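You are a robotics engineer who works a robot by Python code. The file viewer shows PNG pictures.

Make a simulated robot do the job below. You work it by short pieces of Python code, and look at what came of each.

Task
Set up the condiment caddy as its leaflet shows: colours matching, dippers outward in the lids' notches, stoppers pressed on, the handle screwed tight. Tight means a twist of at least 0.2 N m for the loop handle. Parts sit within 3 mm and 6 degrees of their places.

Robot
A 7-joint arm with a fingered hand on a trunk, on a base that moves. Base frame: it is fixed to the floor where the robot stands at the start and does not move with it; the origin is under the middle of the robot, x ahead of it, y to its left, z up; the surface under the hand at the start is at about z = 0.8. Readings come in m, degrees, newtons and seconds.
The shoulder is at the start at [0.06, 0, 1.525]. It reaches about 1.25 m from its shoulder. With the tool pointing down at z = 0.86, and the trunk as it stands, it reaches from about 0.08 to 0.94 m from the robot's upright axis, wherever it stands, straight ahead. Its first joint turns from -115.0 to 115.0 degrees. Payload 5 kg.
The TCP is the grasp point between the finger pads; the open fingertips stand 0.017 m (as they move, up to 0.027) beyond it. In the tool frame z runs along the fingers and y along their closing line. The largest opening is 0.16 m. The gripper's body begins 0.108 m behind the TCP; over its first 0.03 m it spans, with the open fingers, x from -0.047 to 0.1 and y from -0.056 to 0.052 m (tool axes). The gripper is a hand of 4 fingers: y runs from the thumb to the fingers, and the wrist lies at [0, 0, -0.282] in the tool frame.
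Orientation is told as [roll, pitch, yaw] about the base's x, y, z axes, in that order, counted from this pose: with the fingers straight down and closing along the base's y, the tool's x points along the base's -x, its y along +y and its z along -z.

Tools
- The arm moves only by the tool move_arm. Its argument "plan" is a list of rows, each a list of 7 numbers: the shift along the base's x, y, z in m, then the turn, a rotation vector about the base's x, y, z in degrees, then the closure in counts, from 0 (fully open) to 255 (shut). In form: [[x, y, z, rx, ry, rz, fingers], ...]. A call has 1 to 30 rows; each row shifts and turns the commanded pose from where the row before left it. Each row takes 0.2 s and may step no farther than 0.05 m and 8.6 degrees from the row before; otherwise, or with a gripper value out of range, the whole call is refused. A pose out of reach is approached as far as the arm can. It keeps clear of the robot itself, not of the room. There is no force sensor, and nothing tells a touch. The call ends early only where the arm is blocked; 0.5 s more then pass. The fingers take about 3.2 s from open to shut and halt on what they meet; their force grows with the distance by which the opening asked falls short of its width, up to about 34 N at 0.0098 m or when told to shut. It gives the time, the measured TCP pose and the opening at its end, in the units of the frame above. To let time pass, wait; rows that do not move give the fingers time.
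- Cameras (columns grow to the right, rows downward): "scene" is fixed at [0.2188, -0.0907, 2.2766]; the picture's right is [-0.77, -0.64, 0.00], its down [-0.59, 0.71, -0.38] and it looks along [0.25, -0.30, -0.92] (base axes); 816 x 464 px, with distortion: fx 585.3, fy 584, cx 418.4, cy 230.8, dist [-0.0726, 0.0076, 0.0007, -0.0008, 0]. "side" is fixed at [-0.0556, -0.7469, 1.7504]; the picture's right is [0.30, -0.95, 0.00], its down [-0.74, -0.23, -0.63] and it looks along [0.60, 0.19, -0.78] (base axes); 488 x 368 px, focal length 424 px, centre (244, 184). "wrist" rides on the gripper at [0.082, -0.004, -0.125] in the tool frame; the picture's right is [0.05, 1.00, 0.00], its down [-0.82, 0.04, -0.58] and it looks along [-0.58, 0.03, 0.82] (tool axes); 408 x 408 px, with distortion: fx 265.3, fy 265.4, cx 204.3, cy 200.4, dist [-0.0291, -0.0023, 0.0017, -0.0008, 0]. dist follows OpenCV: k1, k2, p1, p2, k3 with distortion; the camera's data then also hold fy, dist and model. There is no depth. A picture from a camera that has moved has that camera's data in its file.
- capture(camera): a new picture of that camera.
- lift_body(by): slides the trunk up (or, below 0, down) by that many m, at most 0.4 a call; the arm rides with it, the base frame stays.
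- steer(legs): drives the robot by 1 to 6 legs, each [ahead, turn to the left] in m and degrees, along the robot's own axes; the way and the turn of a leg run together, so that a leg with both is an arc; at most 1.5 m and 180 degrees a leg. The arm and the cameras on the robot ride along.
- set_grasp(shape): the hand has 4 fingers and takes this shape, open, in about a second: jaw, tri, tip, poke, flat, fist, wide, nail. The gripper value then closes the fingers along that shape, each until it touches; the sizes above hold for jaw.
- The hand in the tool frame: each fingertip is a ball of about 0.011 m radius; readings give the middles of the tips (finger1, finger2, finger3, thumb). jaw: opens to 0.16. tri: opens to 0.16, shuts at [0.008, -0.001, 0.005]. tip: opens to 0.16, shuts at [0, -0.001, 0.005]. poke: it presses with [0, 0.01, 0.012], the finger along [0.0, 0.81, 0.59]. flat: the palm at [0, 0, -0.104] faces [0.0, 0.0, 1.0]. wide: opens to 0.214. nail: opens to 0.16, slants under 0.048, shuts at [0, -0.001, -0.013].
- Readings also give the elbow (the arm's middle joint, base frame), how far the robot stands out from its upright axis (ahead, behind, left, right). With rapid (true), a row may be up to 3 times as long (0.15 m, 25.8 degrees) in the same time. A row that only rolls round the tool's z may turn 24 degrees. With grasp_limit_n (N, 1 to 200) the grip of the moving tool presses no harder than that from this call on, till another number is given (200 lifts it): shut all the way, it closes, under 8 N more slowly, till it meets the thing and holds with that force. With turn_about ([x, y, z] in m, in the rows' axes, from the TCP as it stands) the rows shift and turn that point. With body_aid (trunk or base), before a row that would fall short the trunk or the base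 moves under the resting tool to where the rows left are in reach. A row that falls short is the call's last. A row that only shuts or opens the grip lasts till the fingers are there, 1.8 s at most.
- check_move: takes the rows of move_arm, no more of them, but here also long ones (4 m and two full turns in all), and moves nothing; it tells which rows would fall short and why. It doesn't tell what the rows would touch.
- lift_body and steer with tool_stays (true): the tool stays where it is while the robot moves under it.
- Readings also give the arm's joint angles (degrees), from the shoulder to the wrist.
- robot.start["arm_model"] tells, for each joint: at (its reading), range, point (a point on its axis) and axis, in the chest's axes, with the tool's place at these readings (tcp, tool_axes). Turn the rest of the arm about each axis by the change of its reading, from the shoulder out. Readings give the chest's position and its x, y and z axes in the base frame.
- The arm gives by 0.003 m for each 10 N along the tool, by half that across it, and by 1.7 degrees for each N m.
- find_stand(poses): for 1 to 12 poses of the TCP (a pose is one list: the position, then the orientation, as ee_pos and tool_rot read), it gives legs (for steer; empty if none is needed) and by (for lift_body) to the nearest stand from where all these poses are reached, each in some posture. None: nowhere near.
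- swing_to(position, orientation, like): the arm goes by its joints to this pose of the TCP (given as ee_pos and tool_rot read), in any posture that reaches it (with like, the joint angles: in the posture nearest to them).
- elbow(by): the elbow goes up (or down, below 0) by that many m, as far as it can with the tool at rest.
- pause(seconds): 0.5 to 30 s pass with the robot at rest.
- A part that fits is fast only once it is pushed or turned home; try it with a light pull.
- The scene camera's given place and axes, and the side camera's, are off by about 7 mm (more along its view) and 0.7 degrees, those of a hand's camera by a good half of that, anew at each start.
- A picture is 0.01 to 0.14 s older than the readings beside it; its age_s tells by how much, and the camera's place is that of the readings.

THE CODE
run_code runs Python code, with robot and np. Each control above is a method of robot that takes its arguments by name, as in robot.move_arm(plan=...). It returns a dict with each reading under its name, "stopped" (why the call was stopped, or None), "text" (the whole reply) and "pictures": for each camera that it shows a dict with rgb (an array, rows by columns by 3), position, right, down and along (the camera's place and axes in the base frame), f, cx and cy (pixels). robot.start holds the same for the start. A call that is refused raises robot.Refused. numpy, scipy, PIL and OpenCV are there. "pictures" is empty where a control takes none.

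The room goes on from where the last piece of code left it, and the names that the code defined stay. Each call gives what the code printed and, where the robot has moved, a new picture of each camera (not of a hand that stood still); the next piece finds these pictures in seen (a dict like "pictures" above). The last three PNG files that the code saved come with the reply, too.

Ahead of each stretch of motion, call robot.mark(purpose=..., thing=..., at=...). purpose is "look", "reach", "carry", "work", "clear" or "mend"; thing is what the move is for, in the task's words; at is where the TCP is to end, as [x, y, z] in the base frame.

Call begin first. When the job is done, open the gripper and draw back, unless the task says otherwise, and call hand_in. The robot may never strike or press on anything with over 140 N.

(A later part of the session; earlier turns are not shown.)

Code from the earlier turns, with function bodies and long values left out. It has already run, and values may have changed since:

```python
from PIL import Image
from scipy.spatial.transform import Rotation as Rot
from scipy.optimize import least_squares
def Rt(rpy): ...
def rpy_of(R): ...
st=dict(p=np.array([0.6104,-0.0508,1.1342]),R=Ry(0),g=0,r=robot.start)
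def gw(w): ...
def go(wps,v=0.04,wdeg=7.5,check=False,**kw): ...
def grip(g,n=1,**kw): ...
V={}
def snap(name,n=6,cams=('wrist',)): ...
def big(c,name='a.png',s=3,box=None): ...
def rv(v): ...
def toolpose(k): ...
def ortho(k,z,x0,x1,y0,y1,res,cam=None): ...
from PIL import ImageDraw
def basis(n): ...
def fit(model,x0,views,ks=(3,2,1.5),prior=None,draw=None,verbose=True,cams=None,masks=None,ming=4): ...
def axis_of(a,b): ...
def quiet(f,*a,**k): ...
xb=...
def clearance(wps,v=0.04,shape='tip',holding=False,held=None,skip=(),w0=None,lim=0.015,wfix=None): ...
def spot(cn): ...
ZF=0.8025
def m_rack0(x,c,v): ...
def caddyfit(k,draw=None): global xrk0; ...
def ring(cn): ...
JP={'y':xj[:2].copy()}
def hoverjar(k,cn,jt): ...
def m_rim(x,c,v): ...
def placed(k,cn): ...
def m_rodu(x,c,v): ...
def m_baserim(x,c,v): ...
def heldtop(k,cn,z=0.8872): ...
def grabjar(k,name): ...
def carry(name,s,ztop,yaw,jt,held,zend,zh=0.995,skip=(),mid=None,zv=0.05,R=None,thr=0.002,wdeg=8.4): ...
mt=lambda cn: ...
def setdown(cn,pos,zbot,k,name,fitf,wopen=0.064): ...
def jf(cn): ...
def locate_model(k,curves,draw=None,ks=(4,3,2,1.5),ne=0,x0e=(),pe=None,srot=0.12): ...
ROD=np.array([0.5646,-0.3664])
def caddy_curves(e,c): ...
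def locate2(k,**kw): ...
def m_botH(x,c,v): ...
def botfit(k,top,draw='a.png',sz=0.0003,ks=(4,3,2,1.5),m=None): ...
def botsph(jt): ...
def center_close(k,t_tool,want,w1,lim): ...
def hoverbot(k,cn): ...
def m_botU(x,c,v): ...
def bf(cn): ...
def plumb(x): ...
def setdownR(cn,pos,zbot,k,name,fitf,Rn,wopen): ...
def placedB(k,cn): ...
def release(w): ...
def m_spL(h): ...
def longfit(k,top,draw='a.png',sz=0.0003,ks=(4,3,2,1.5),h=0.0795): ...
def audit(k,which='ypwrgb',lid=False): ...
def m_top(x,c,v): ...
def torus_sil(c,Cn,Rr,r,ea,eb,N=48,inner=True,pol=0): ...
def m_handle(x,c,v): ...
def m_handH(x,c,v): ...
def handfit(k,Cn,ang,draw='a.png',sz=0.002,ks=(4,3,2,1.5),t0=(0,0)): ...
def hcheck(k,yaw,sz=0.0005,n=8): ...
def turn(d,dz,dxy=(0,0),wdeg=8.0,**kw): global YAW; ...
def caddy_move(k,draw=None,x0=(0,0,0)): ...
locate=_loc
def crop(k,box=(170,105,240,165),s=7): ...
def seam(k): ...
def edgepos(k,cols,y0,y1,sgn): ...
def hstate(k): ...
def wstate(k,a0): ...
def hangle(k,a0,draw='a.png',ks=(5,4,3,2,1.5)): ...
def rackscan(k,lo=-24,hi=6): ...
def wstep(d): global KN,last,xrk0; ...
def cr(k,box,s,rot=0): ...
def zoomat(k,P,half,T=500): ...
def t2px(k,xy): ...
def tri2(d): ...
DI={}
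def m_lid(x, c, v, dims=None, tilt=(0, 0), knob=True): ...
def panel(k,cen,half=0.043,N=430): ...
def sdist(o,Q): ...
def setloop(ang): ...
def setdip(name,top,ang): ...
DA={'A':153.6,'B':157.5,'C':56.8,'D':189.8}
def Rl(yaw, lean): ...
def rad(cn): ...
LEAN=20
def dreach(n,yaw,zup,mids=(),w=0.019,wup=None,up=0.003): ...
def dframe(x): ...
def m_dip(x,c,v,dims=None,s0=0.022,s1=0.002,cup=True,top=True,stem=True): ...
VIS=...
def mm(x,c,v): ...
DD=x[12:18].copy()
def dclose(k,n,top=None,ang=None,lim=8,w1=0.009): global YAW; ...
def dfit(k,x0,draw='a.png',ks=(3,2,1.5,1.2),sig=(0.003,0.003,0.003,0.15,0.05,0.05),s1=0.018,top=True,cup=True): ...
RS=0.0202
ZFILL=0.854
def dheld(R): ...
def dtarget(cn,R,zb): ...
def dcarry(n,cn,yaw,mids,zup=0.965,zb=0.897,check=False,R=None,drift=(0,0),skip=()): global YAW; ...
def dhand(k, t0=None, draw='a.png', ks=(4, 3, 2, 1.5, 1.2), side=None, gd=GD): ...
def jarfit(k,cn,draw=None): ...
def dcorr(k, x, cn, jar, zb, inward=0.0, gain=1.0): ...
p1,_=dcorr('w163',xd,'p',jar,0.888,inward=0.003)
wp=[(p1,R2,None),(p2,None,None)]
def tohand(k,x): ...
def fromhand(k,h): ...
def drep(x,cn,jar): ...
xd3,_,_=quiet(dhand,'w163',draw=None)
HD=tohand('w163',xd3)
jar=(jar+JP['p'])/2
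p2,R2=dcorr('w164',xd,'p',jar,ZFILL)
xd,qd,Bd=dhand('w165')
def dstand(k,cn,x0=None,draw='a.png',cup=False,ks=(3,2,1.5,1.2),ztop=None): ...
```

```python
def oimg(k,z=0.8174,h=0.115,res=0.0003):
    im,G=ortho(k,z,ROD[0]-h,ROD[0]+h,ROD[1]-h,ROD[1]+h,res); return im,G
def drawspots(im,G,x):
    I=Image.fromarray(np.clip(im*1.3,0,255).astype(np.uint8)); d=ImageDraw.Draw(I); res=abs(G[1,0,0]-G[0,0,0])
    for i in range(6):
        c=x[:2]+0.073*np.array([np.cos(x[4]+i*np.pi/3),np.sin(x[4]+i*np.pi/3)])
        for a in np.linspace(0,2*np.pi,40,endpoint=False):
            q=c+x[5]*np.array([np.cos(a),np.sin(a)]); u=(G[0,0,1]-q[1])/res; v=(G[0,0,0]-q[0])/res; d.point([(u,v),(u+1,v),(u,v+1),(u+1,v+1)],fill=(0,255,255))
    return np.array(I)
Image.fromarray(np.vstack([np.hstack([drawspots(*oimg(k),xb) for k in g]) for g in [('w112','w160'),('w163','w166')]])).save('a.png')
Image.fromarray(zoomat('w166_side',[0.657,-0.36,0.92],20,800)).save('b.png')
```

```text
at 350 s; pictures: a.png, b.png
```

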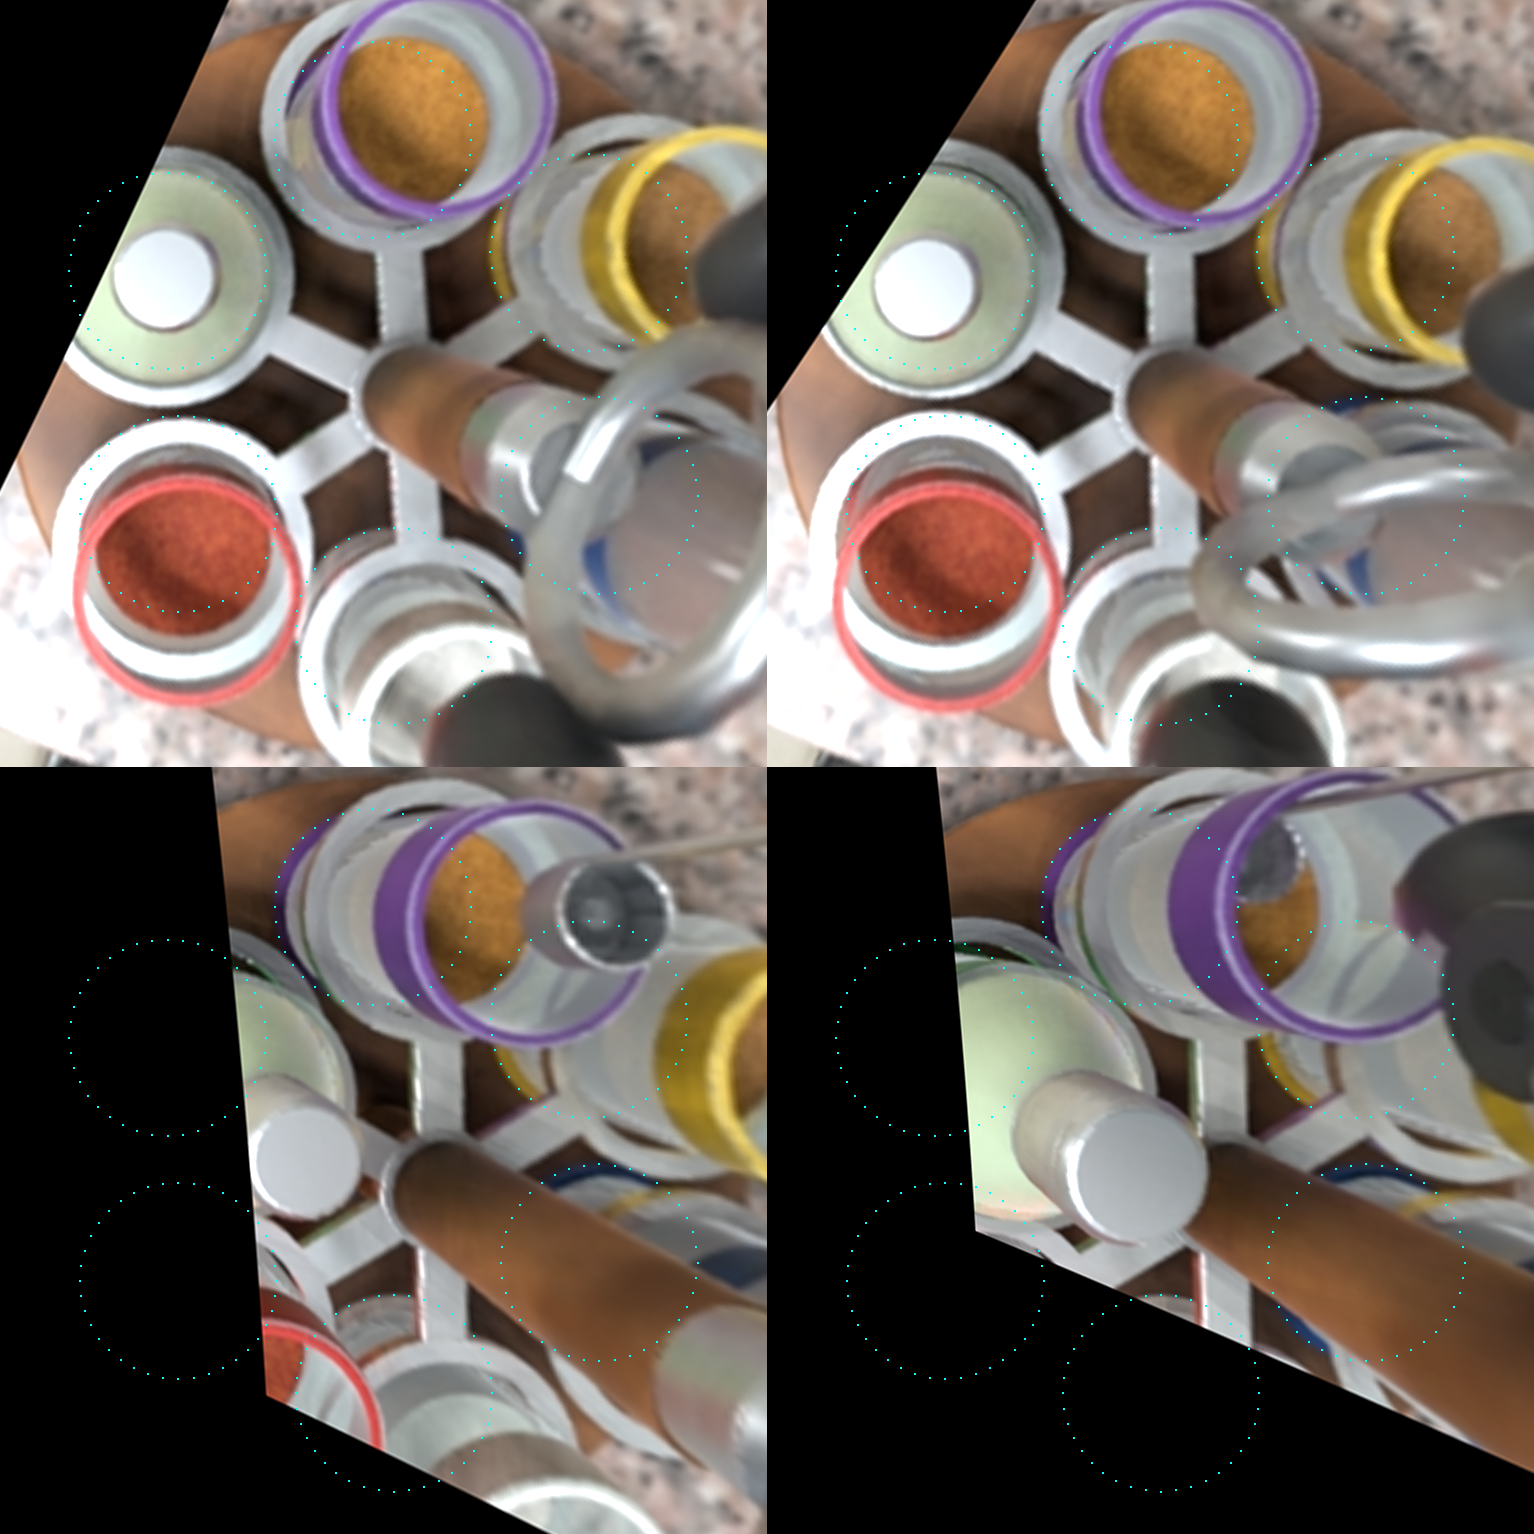

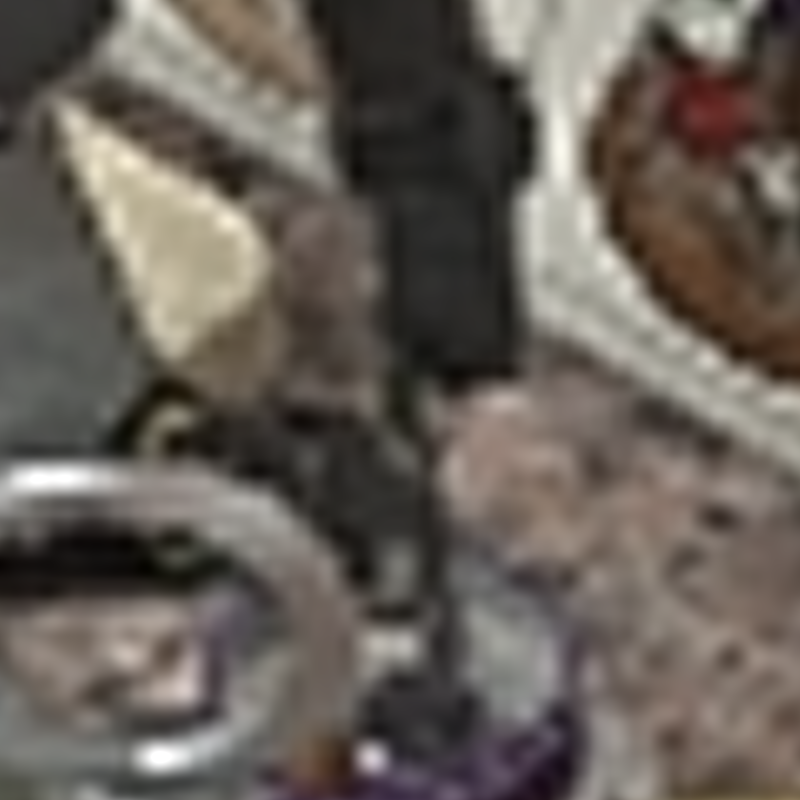

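```python
ZFILL=0.8525
def setplaced(cn,r=0.0206,t=0.0):
    er,a=rad(cn); setdip('D'+cn,np.r_[JP[cn]+r*er+t*np.array([-er[1],er[0]]),ZFILL+DD[2]],a)
setplaced('p')
def ymids(pa,pb,ya,yb,n,lean=LEAN,g=None):
    return [(np.array(pa)+(np.array(pb)-np.array(pa))*s,Rl(ya+(yb-ya)*s,lean),g) for s in np.linspace(0,1,n)]
mids=[(np.array([0.668,-0.385,0.995]),Rl(-95,20),gw(0.019)),(np.array([0.65,-0.49,1.01]),Rl(-140,18),None),(np.array([0.59,-0.62,0.99]),Rl(-220,18),None)]
wp,vv=dreach('B',DA['B']-90-360,0.955,mids=mids)
c=clearance(wp,vv); go(wp,vv,wdeg=8.4,check=True)
```

```text
rows 38 clear: {'jp': (12.1, 0, [0.0, -0.02, 0.004]), 'loop': (12.7, 2, [0.0, -0.054, -0.056]), 'nut': (10.5, 0, [0.0, -0.054, -0.056]), 'dB': (8.1, 37, [0.0, -0.022, 0.004]), 'Dp': (5.5, 0, [0.0, -0.02, 0.004])}
35 every row is in reach
fingertips at the last pose, as now bent (base frame): [[0.402, -0.693, 0.951], [0.513, -0.697, 0.942], [0.42, -0.64, 0.973], [0.548, -0.711, 0.944]]
at 350 s; pictures: scene, wrist, side
```

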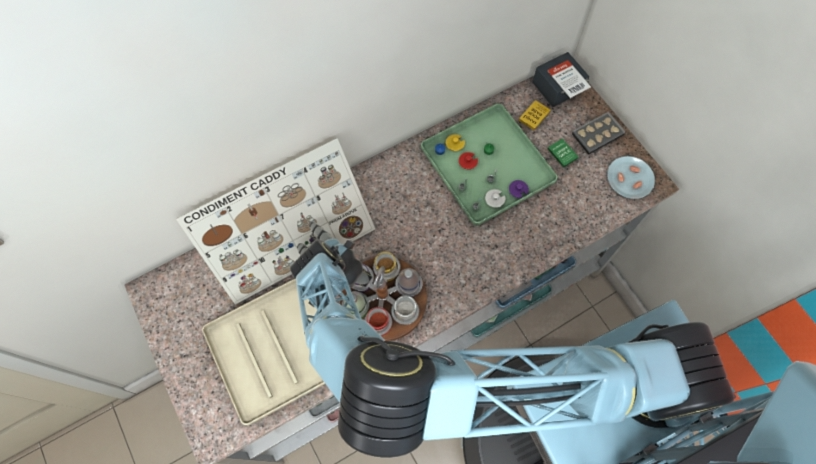

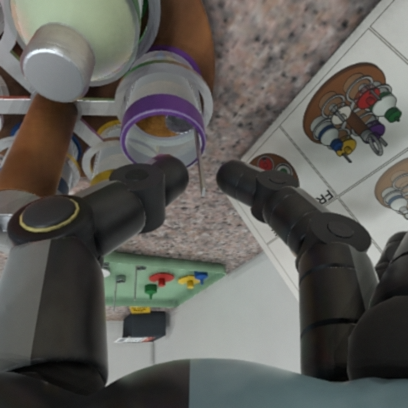

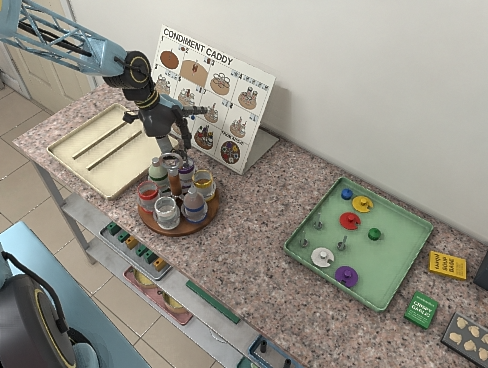

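```python
go(wp,vv,wdeg=8.4); YAW=DA['B']-450
def dtray(k,n,refs=('w38',),draw='a.png'):
    x0=[*DI[n][0][:2],np.radians(DA[n])]
    def m(q,c,v):
        a,b,t=VIS.get(v,{}).get(n,(1,1,1)); return m_dip([q[0],q[1],ZF+DD[2],q[2],0,0],c,v,cup=a,stem=b,top=t)
    q=quiet(fit,m,x0,[k]+list(refs),ks=(3,2,1.5,1.2),ming=2,draw=draw); q1=quiet(fit,m,x0,[k],ks=(3,2,1.5,1.2),ming=2)
    print(n,'moved',((q[:2]-x0[:2])*1000).round(1),'bearing %.1f (was %.1f)'%(np.degrees(q[2]),DA[n]),'| this view alone',((q1[:2]-x0[:2])*1000).round(1),np.degrees(q1[2]).round(1))
    DI[n]=(np.r_[q[:2],ZF+DD[2]],None); DA[n]=np.degrees(q[2])
snap('w167',n=8); locate('w167'); big(V['w167'],'b.png',4,(80,40,330,290)); dtray('w167','B',refs=('w161','w38','w20'))
```

```text
t 357.9 stop None pos [0.5196, -0.7244, 0.8747] rot [0.2, -19.8, 69.4] w 0.0182 | cmd [ 0.5219 -0.7245  0.8719] [  0.  -20.   69.5]
  tips [[0.0304, 0.1248, -0.0146], [-0.0003, 0.0196, 0.0067], [-0.0299, 0.1239, -0.0138], [-0.0003, -0.022, 0.0039]] J [-34.0, 76.6, -54.6, 108.1, 91.9, 71.9, 102.7] elb [0.4791, -0.4437, 1.4169]
w167 n 160 mad mm 0.05 d [ 2.6 -0.2 -0.6] [ 0.04 -0.05 -0.1 ] sd [0.08 0.09 0.08] | true-cmd [-1.5  1.4  2.4] [-0.1   0.35  0.1 ]
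B moved [-0.1  0.1] bearing 159.6 (was 159.5) | this view alone [0.  0.5] 158.6
at 358 s; pictures: scene, wrist, side, b.png, a.png
```

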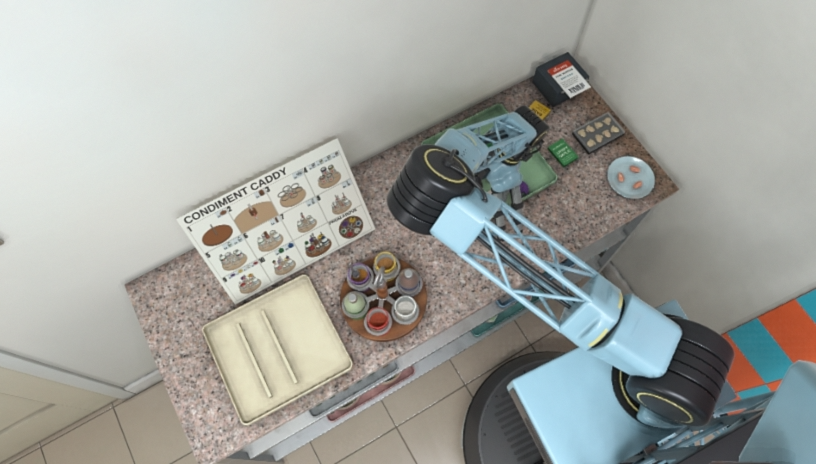

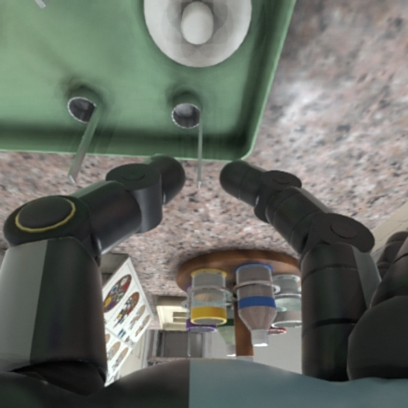

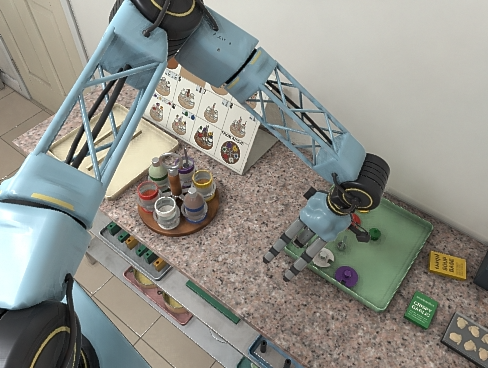

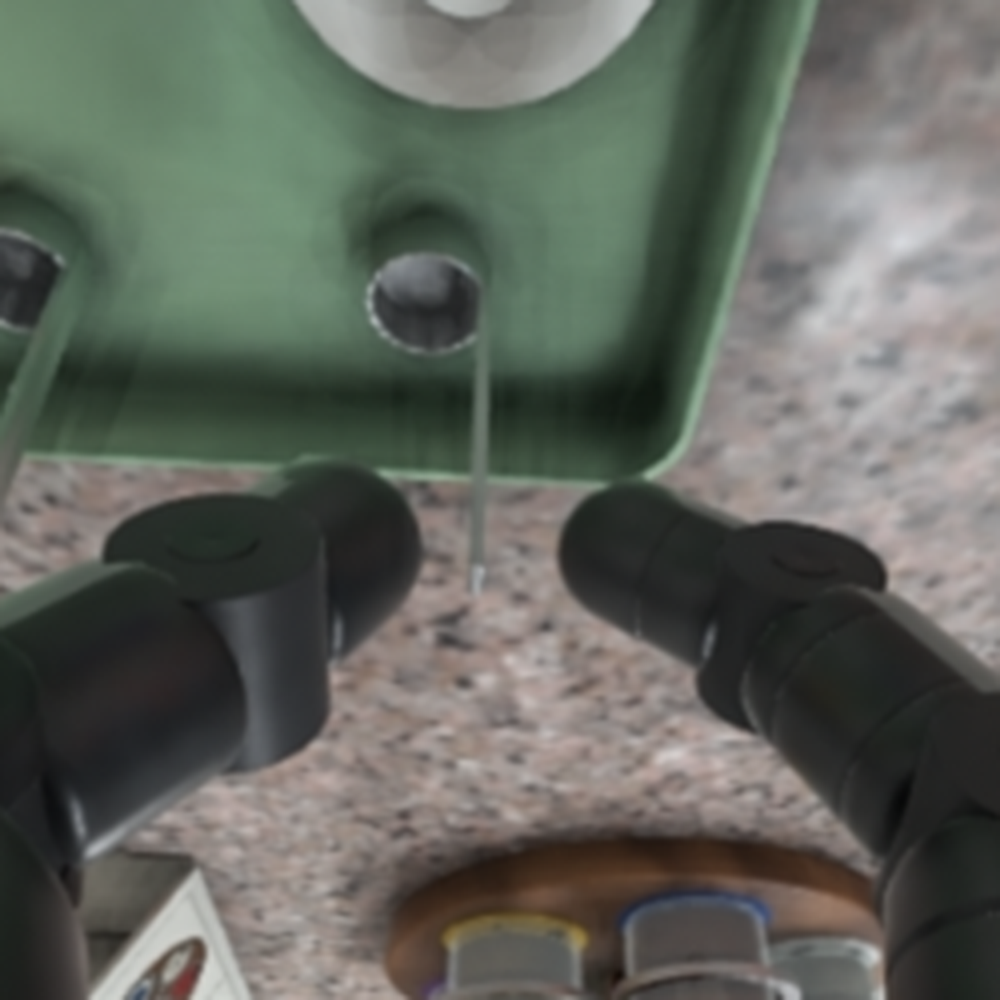

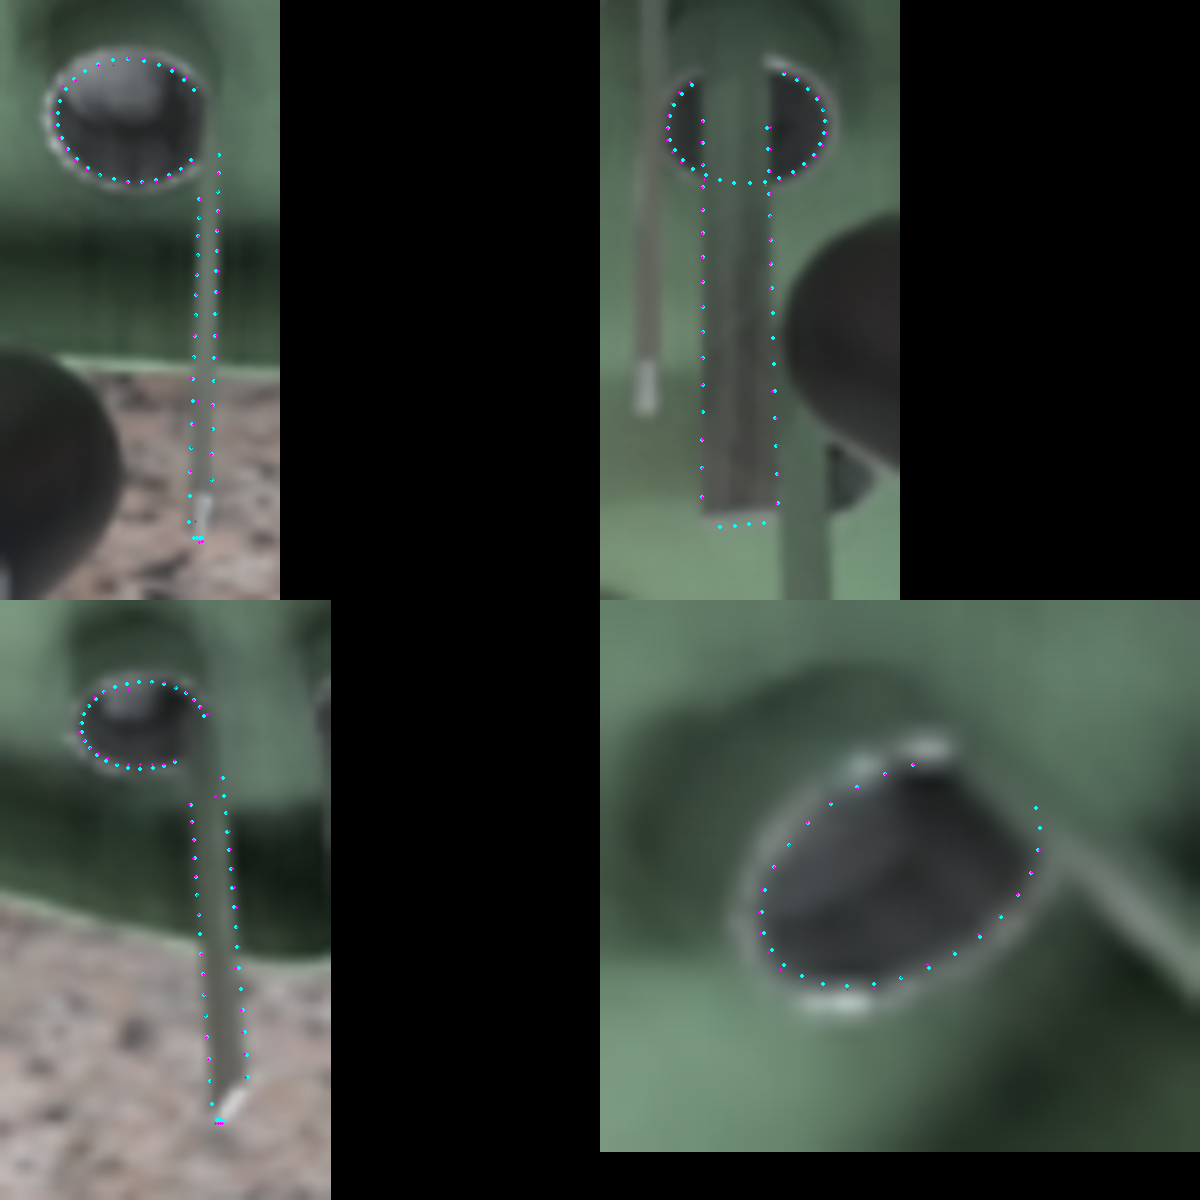

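```python
def dgrab(k,n,k2):
    dclose(k,n); snap(k2,n=6); locate(k2); p,R=toolpose(k2); pin=p+R@np.array([0,-0.0003,0.0045]); d=DI[n][0]-pin; a=np.radians(DA[n])
    GRAB[:]=[d[2],d[:2]@[np.cos(a),np.sin(a)],d[:2]@[-np.sin(a),np.cos(a)]]; print('  gd,e,t',(np.array(GRAB)*1000).round(1))
GRAB=[0,0,0]
def dhand(k,draw='a.png',ks=(4,3,2,1.5,1.2),out0=0.0):
    p,R=toolpose(k); pin=p+R@np.array([0,-0.0003,0.0045])
    e0=R@np.array([0,np.cos(0.12),np.sin(0.12)]); ty=np.arctan2(e0[1],e0[0])
    n0=R@rv([0.12,0,0])@(Rl(0,LEAN).T@[0,0,1]); t0=least_squares(lambda u:axis_of(u[0],u[1])-n0,[0,0]).x
    def par(q):
        x=np.array([0,0,0,q[0],q[1],q[2]]); n,e,t=dframe(x); x[:3]=pin+n*q[3]+e*q[4]+t*q[5]; return x
    q0=np.array([ty,*t0,GRAB[0],0,GRAB[2]])
    q=fit(lambda q,c,v:m_dip(par(q),c,v,s1=0.02),q0,[k],ks=ks,ming=2,draw=draw,prior=lambda q:(q-q0)/[0.01,0.05,0.05,0.0001,0.0002,0.0001],verbose=False)
    x=par(q); print('  in hand: dev from expected',np.degrees(q[:3]-q0[:3]).round(1),'gd,e,t',(q[3:]*1000).round(1)); return x
def Rplace(cn,lean=19.84): return Rt([6.94,-lean,rad(cn)[1]-90.35])
dgrab('w167','B','w168')
mids=[(np.array([0.51,-0.695,0.975]),Rl(-288,20),None),(np.array([0.455,-0.46,0.985]),Rplace('w'),None)]
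if dcarry('B','w',rad('w')[1]-450.35,mids,R=Rplace('w'),zb=0.893):
    snap('w169',n=8); locate2('w169'); big(V['w169'],'b.png',6,(120,60,290,230))
    xd=dhand('w169'); jar=jarfit('w169','w'); drep(xd,'w',jar); HD=tohand('w169',xd)
```

```text
corr [ 1.4 -1.3 -5.4] -0.0
t 358.8 stop None pos [0.5206, -0.7258, 0.8694] rot [0.3, -19.8, 69.4] w 0.0123 | cmd [ 0.5233 -0.7258  0.8665] [ -0.  -20.   69.5]
  tips [[0.0298, 0.1208, -0.0122], [-0.0001, 0.0144, 0.0053], [-0.0309, 0.1208, -0.0114], [-0.0008, -0.0199, 0.004]] J [-33.7, 77.0, -54.2, 107.4, 92.0, 71.7, 102.9] elb [0.4794, -0.4471, 1.4162]
t 359.9 stop None pos [0.5208, -0.7258, 0.8696] rot [0.2, -19.8, 69.4] w 0.0 | cmd [ 0.5233 -0.7258  0.8665] [ -0.  -20.   69.5]
  tips [[0.0303, 0.1182, -0.0081], [0.0, 0.0086, 0.0058], [-0.0303, 0.1173, -0.0083], [-0.0004, -0.0127, 0.0043]] J [-33.7, 77.0, -54.2, 107.4, 92.0, 71.6, 102.9] elb [0.4794, -0.4471, 1.4162]
w168 n 152 mad mm 0.06 d [ 0.4 -0.2  0.3] [0.08 0.05 0.05] sd [0.09 0.1  0.09] | true-cmd [0.1 0.8 2.4] [-0.07  0.36  0.13]
  gd,e,t [10.5  1.9 -0.2]
rows 15 clear: {'jw': (3.7, 14, [0.017, -0.014, 0.057])}
t 363.4 stop None pos [0.474, -0.3684, 0.9627] rot [7.2, -20.0, 92.2] w 0.0 | cmd [ 0.4727 -0.3711  0.9593] [  6.9 -19.8  92.1]
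  tips [[0.0297, 0.1055, -0.0005], [0.0, 0.0086, 0.0058], [-0.03, 0.1022, 0.0014], [-0.0004, -0.0127, 0.0043]] J [-72.9, 62.5, -55.6, 123.2, 82.5, 68.8, 111.1] elb [0.3252, -0.1704, 1.5341]
no matches
w169 model d [2.5 0.5 0.8] [-0.11  0.2  -0.12] | true-cmd [1.2 3.5 4. ] [0.0148]
  in hand: dev from expected [ 1.   1.3 -1.8] gd,e,t [10.5 -0.1 -0.2]
  jar w seen-known [-0.2 -0.1] to spot [0.2 0.8]
  dipper w bearing err 0.5 lean out -1.6 ccw 1.7 stem r,t 20.2 -5.7 cup r,t 10.5 -5.5 foot z 0.8968
at 363 s; pictures: scene, wrist, side, b.png, a.png
```

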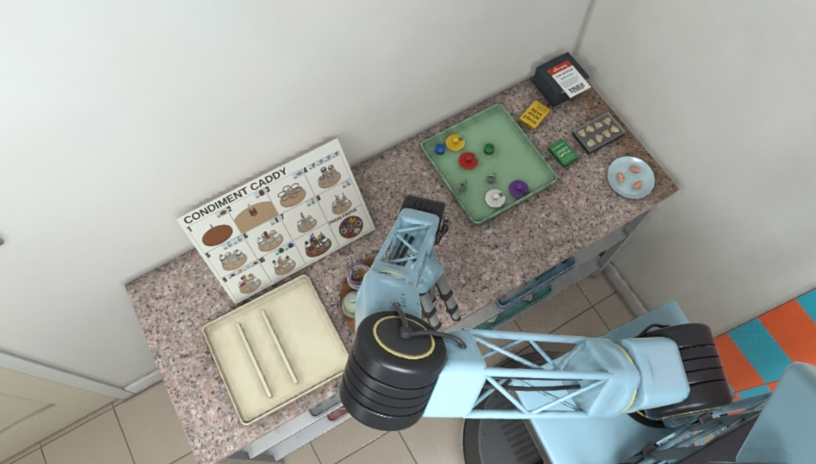

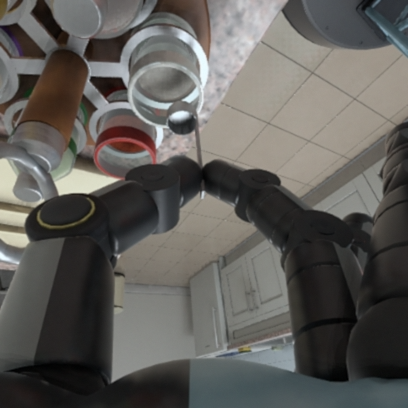

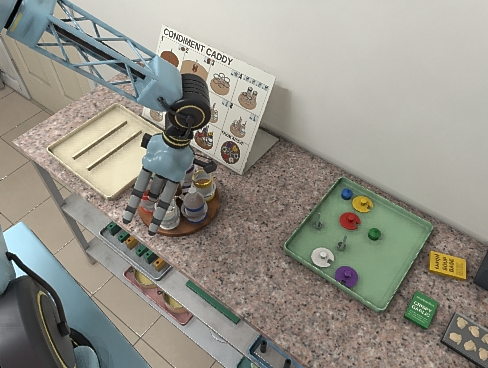

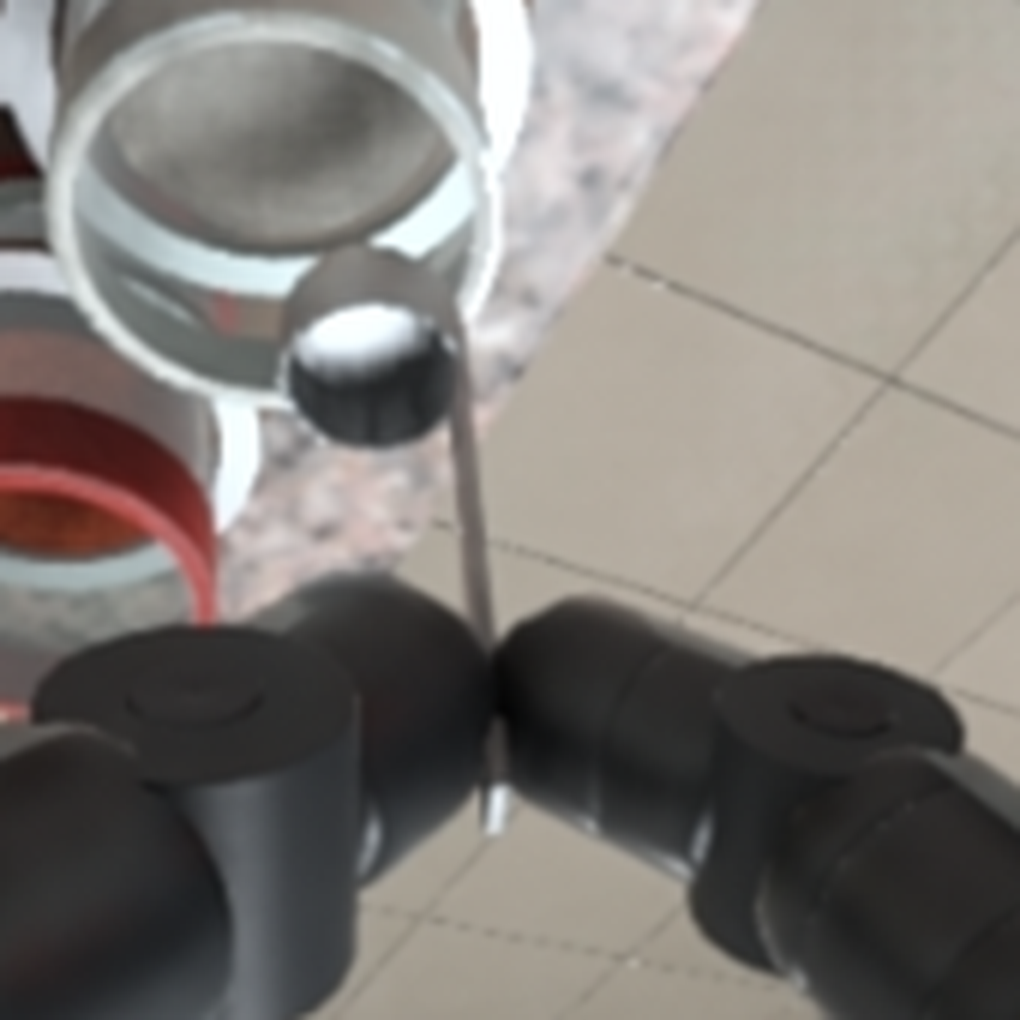

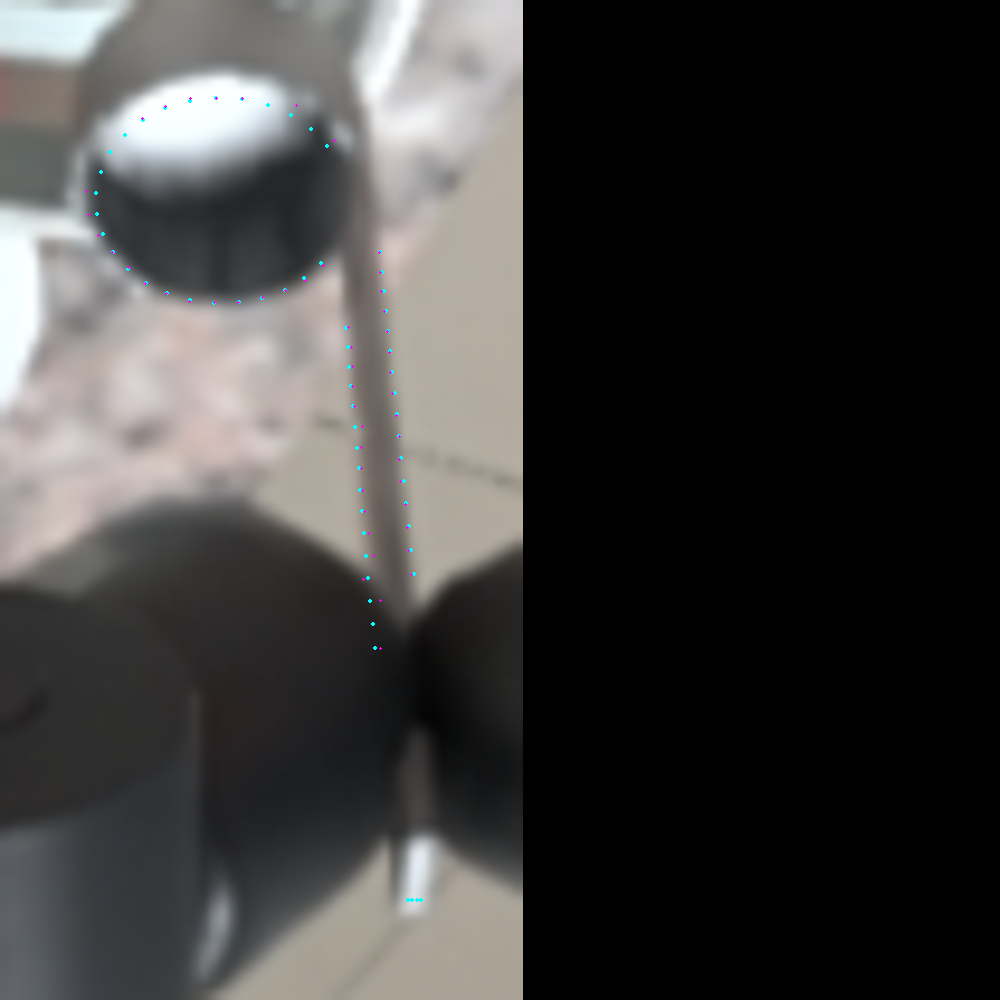

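```python
def dhand(k,draw='a.png',ks=(4,3,2,1.5,1.2)):
    p,R=toolpose(k); pin=p+R@np.array([0,-0.0003,0.0045]); nt=Rl(0,LEAN).T@[0,0,1]
    def par(q):
        M=R@rv([q[0],0,0])@rv([0,q[1],0]); n=M@nt; e=M@[0,1,0]; t=np.cross(n,e)
        s=np.array([np.arctan2(n[0],n[2]),np.arctan2(n[1],n[2])]); s=AXINV(n); a_,b_,_=basis(n)
        return np.r_[pin+n*q[2]+e*q[3]+t*q[4],np.arctan2(e@b_,e@a_),s]
    q0=np.array([0.11,0,GRAB[0],0,GRAB[2]])
    q=fit(lambda q,c,v:m_dip(par(q),c,v,s1=0.02),q0,[k],ks=ks,ming=2,draw=draw,prior=lambda q:(q-q0)/[0.05,0.002,0.00015,0.0002,0.00015],verbose=False)
    print('  in hand: skew %.1f swing %.1f'%tuple(np.degrees(q[:2])),'gd,e,t',(q[2:]*1000).round(1)); return par(q)
AXINV=lambda n:np.array([n[0]/n[2],n[1]/n[2]]); print(axis_of(*AXINV(axis_of(0.1,-0.05))),axis_of(0.1,-0.05))
xd=dhand('w169'); drep(xd,'w',jar); HD=tohand('w169',xd)
```

```text
[ 0.0994 -0.0497  0.9938] [ 0.0994 -0.0497  0.9938]
  in hand: skew 6.1 swing -0.2 gd,e,t [11.   0.  -0.7]
  dipper w bearing err -0.2 lean out -1.2 ccw 0.1 stem r,t 19.7 -4.2 cup r,t 10.1 -4.2 foot z 0.8973
at 363 s; pictures: a.png
```

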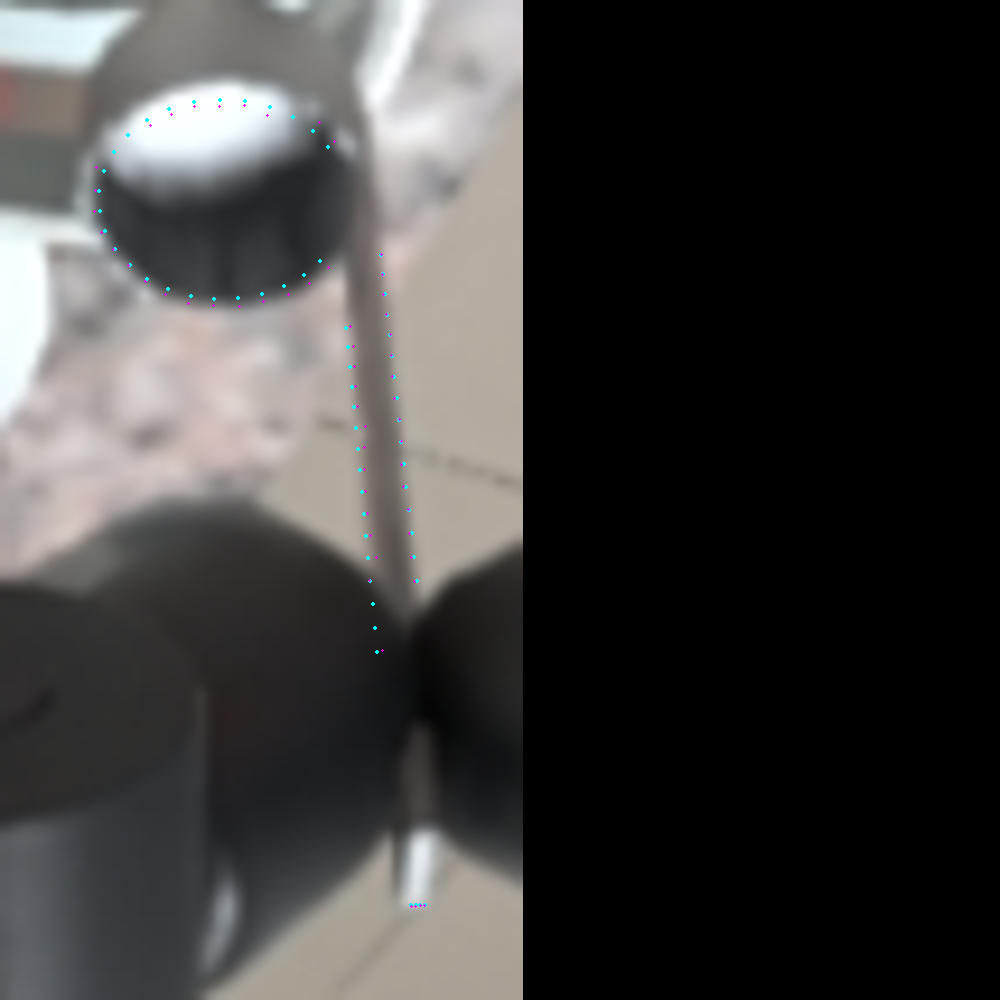

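```python
def jref(cn,jar):
    er,a=rad(cn); tr=np.array([-er[1],er[0]]); return jar-tr*((JP[cn]-spot(cn))@tr)*0.5
def dlower(k,cn,k2,jar):
    x=fromhand(k,HD)
    p2,R2=dcorr(k,x,cn,jref(cn,jar),ZFILL+0.0045,inward=0.0012); p1,_=dcorr(k,x,cn,jref(cn,jar),0.884,inward=0.002)
    wp=[(p1,R2,None),(p2,None,None)]
    if clearance(wp,[0.007,0.012],holding='both')<0.002: return None
    go(wp,[0.007,0.012],wdeg=4)
    snap(k2,n=8); locate2(k2); j2=jarfit(k2,cn); drep(fromhand(k2,HD),cn,j2); big(V[k2],'b.png',5,(100,50,300,250)); return j2
def dset(k,cn,k2,jar):
    p2,R2=dcorr(k,fromhand(k,HD),cn,jref(cn,jar),ZFILL,gain=0.0); go([(p2,R2,None)],v=0.003)
    snap(k2,n=8); locate2(k2); j2=jarfit(k2,cn); drep(fromhand(k2,HD),cn,j2); big(V[k2],'b.png',5,(100,50,300,250)); return j2
jar=dlower('w169','w','w170',jar)
```

```text
rows 6 clear: {'jw': (13.5, 5, [0.0, -0.012, 0.004])}
t 365.0 stop None pos [0.4714, -0.3739, 0.9217] rot [5.7, -19.7, 92.6] w 0.0 | cmd [ 0.4722 -0.3756  0.9189] [  5.7 -19.7  92.8]
  tips [[0.0297, 0.1055, -0.0005], [0.0, 0.0086, 0.0058], [-0.03, 0.1022, 0.0014], [-0.0004, -0.0127, 0.0043]] J [-71.1, 66.4, -52.5, 122.8, 87.9, 67.2, 106.9] elb [0.3429, -0.1678, 1.4981]
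no matches
w170 model d [0.9 2.  0.9] [-0.02  0.15 -0.11] | true-cmd [0.7 2.3 2. ] [0.0179]
  jar w seen-known [-0.6 -0.5] to spot [-0.2  0.4]
  dipper w bearing err 0.0 lean out 0.1 ccw -0.2 stem r,t 19.2 1.3 cup r,t 9.7 1.4 foot z 0.8550
at 365 s; pictures: scene, wrist, side, b.png
```

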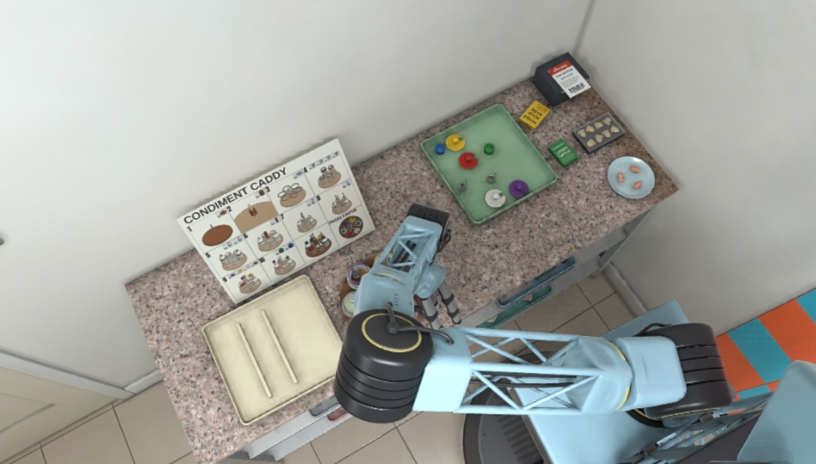

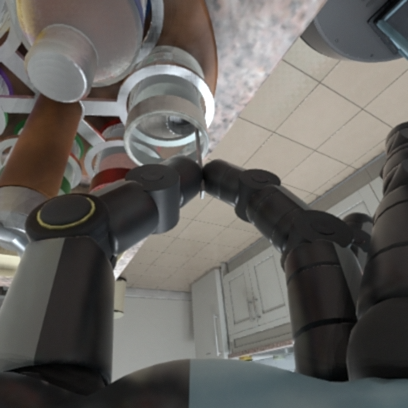

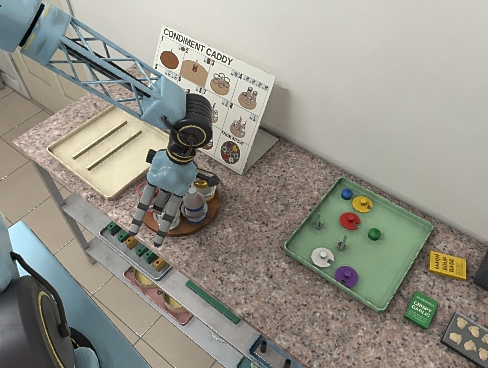

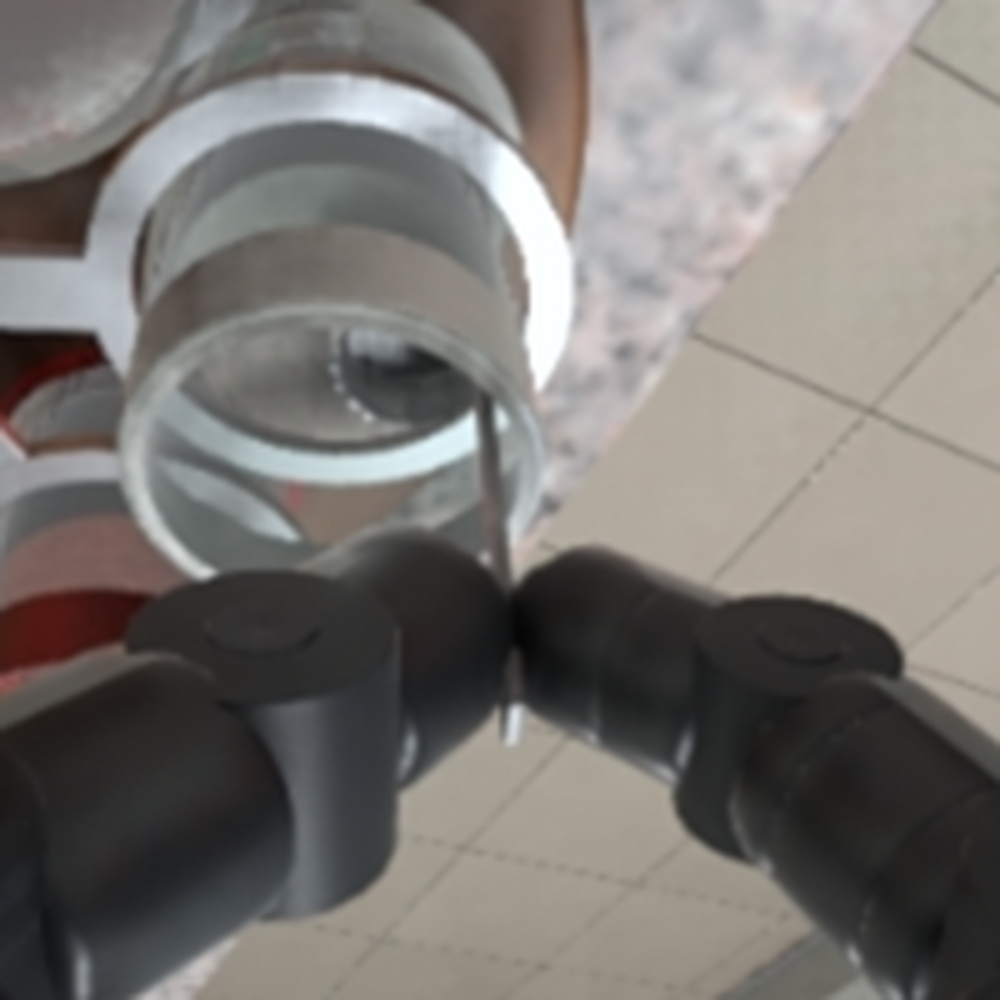

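```python
jar=dset('w170','w','w171',jar)
def dletgo(k,cn):
    robot.mark(purpose='clear',thing='dipper',at=[float(t) for t in st['p']])
    grip(255,n=1,grasp_limit_n=2); grip(gw(0.015))
    snap(k,n=8); locate2(k); xs=dstand(k,cn); return xs
x=fromhand('w171',HD); n_,e_,t_=dframe(x); er,a=rad('w'); dv=x[:2]-jref('w',jar)-RS*er; print(dv*1000)
if np.linalg.norm(dv)<0.0013 and abs(x[2]-DD[2]-ZFILL)<0.0013:
    xs=dletgo('w172','w'); Image.fromarray(np.hstack([crop(k,(150,90,230,210),8) for k in ('w171','w172')])).save('b.png')
```

```text
t 365.4 stop None pos [0.4703, -0.374, 0.9194] rot [5.7, -19.6, 92.6] w 0.0 | cmd [ 0.4712 -0.3749  0.9164] [  5.7 -19.7  92.8]
  tips [[0.0297, 0.1055, -0.0005], [0.0, 0.0086, 0.0058], [-0.03, 0.1022, 0.0014], [-0.0004, -0.0127, 0.0043]] J [-71.1, 66.6, -52.2, 122.9, 88.2, 67.0, 106.7] elb [0.3428, -0.1676, 1.4957]
no matches
w171 model d [0.5 1.8 0.4] [-0.19  0.07 -0.06] | true-cmd [-0.1  2.   2.4] [0.0204]
  jar w seen-known [-0.6 -0.7] to spot [-0.2  0.3]
  dipper w bearing err 0.1 lean out 0.2 ccw -0.2 stem r,t 20.8 0.8 cup r,t 11.2 0.9 foot z 0.8529
[-0.7151 -0.2175]
t 366.1 stop None pos [0.4703, -0.374, 0.9197] rot [5.7, -19.6, 92.6] w 0.0 | cmd [ 0.4712 -0.3749  0.9164] [  5.7 -19.7  92.8]
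  tips [[0.0305, 0.1057, -0.0009], [0.0003, 0.0081, 0.0072], [-0.0306, 0.1076, -0.0019], [-0.0004, -0.0127, 0.0043]] J [-71.1, 66.5, -52.2, 122.9, 88.2, 67.0, 106.7] elb [0.3428, -0.1676, 1.4957]
t 367.6 stop None pos [0.4703, -0.374, 0.9197] rot [5.7, -19.7, 92.6] w 0.0152 | cmd [ 0.4712 -0.3749  0.9164] [  5.7 -19.7  92.8]
  tips [[0.03, 0.1235, -0.0129], [-0.0003, 0.0187, 0.0055], [-0.03, 0.1232, -0.0135], [-0.0001, -0.0204, 0.005]] J [-71.1, 66.5, -52.2, 122.9, 88.2, 67.0, 106.7] elb [0.3428, -0.1676, 1.4957]
no matches
w172 model d [0.7 1.7 0.7] [-0.06  0.27 -0.19] | true-cmd [0.1 1.9 3.1] [0.0183]
  dipper w bearing err 1.2 lean out 0.0 ccw 0.0 stem r,t 21.0 0.8 cup r,t 11.5 0.6 foot z 0.8525
at 368 s; pictures: scene, wrist, side, a.png, b.png
```

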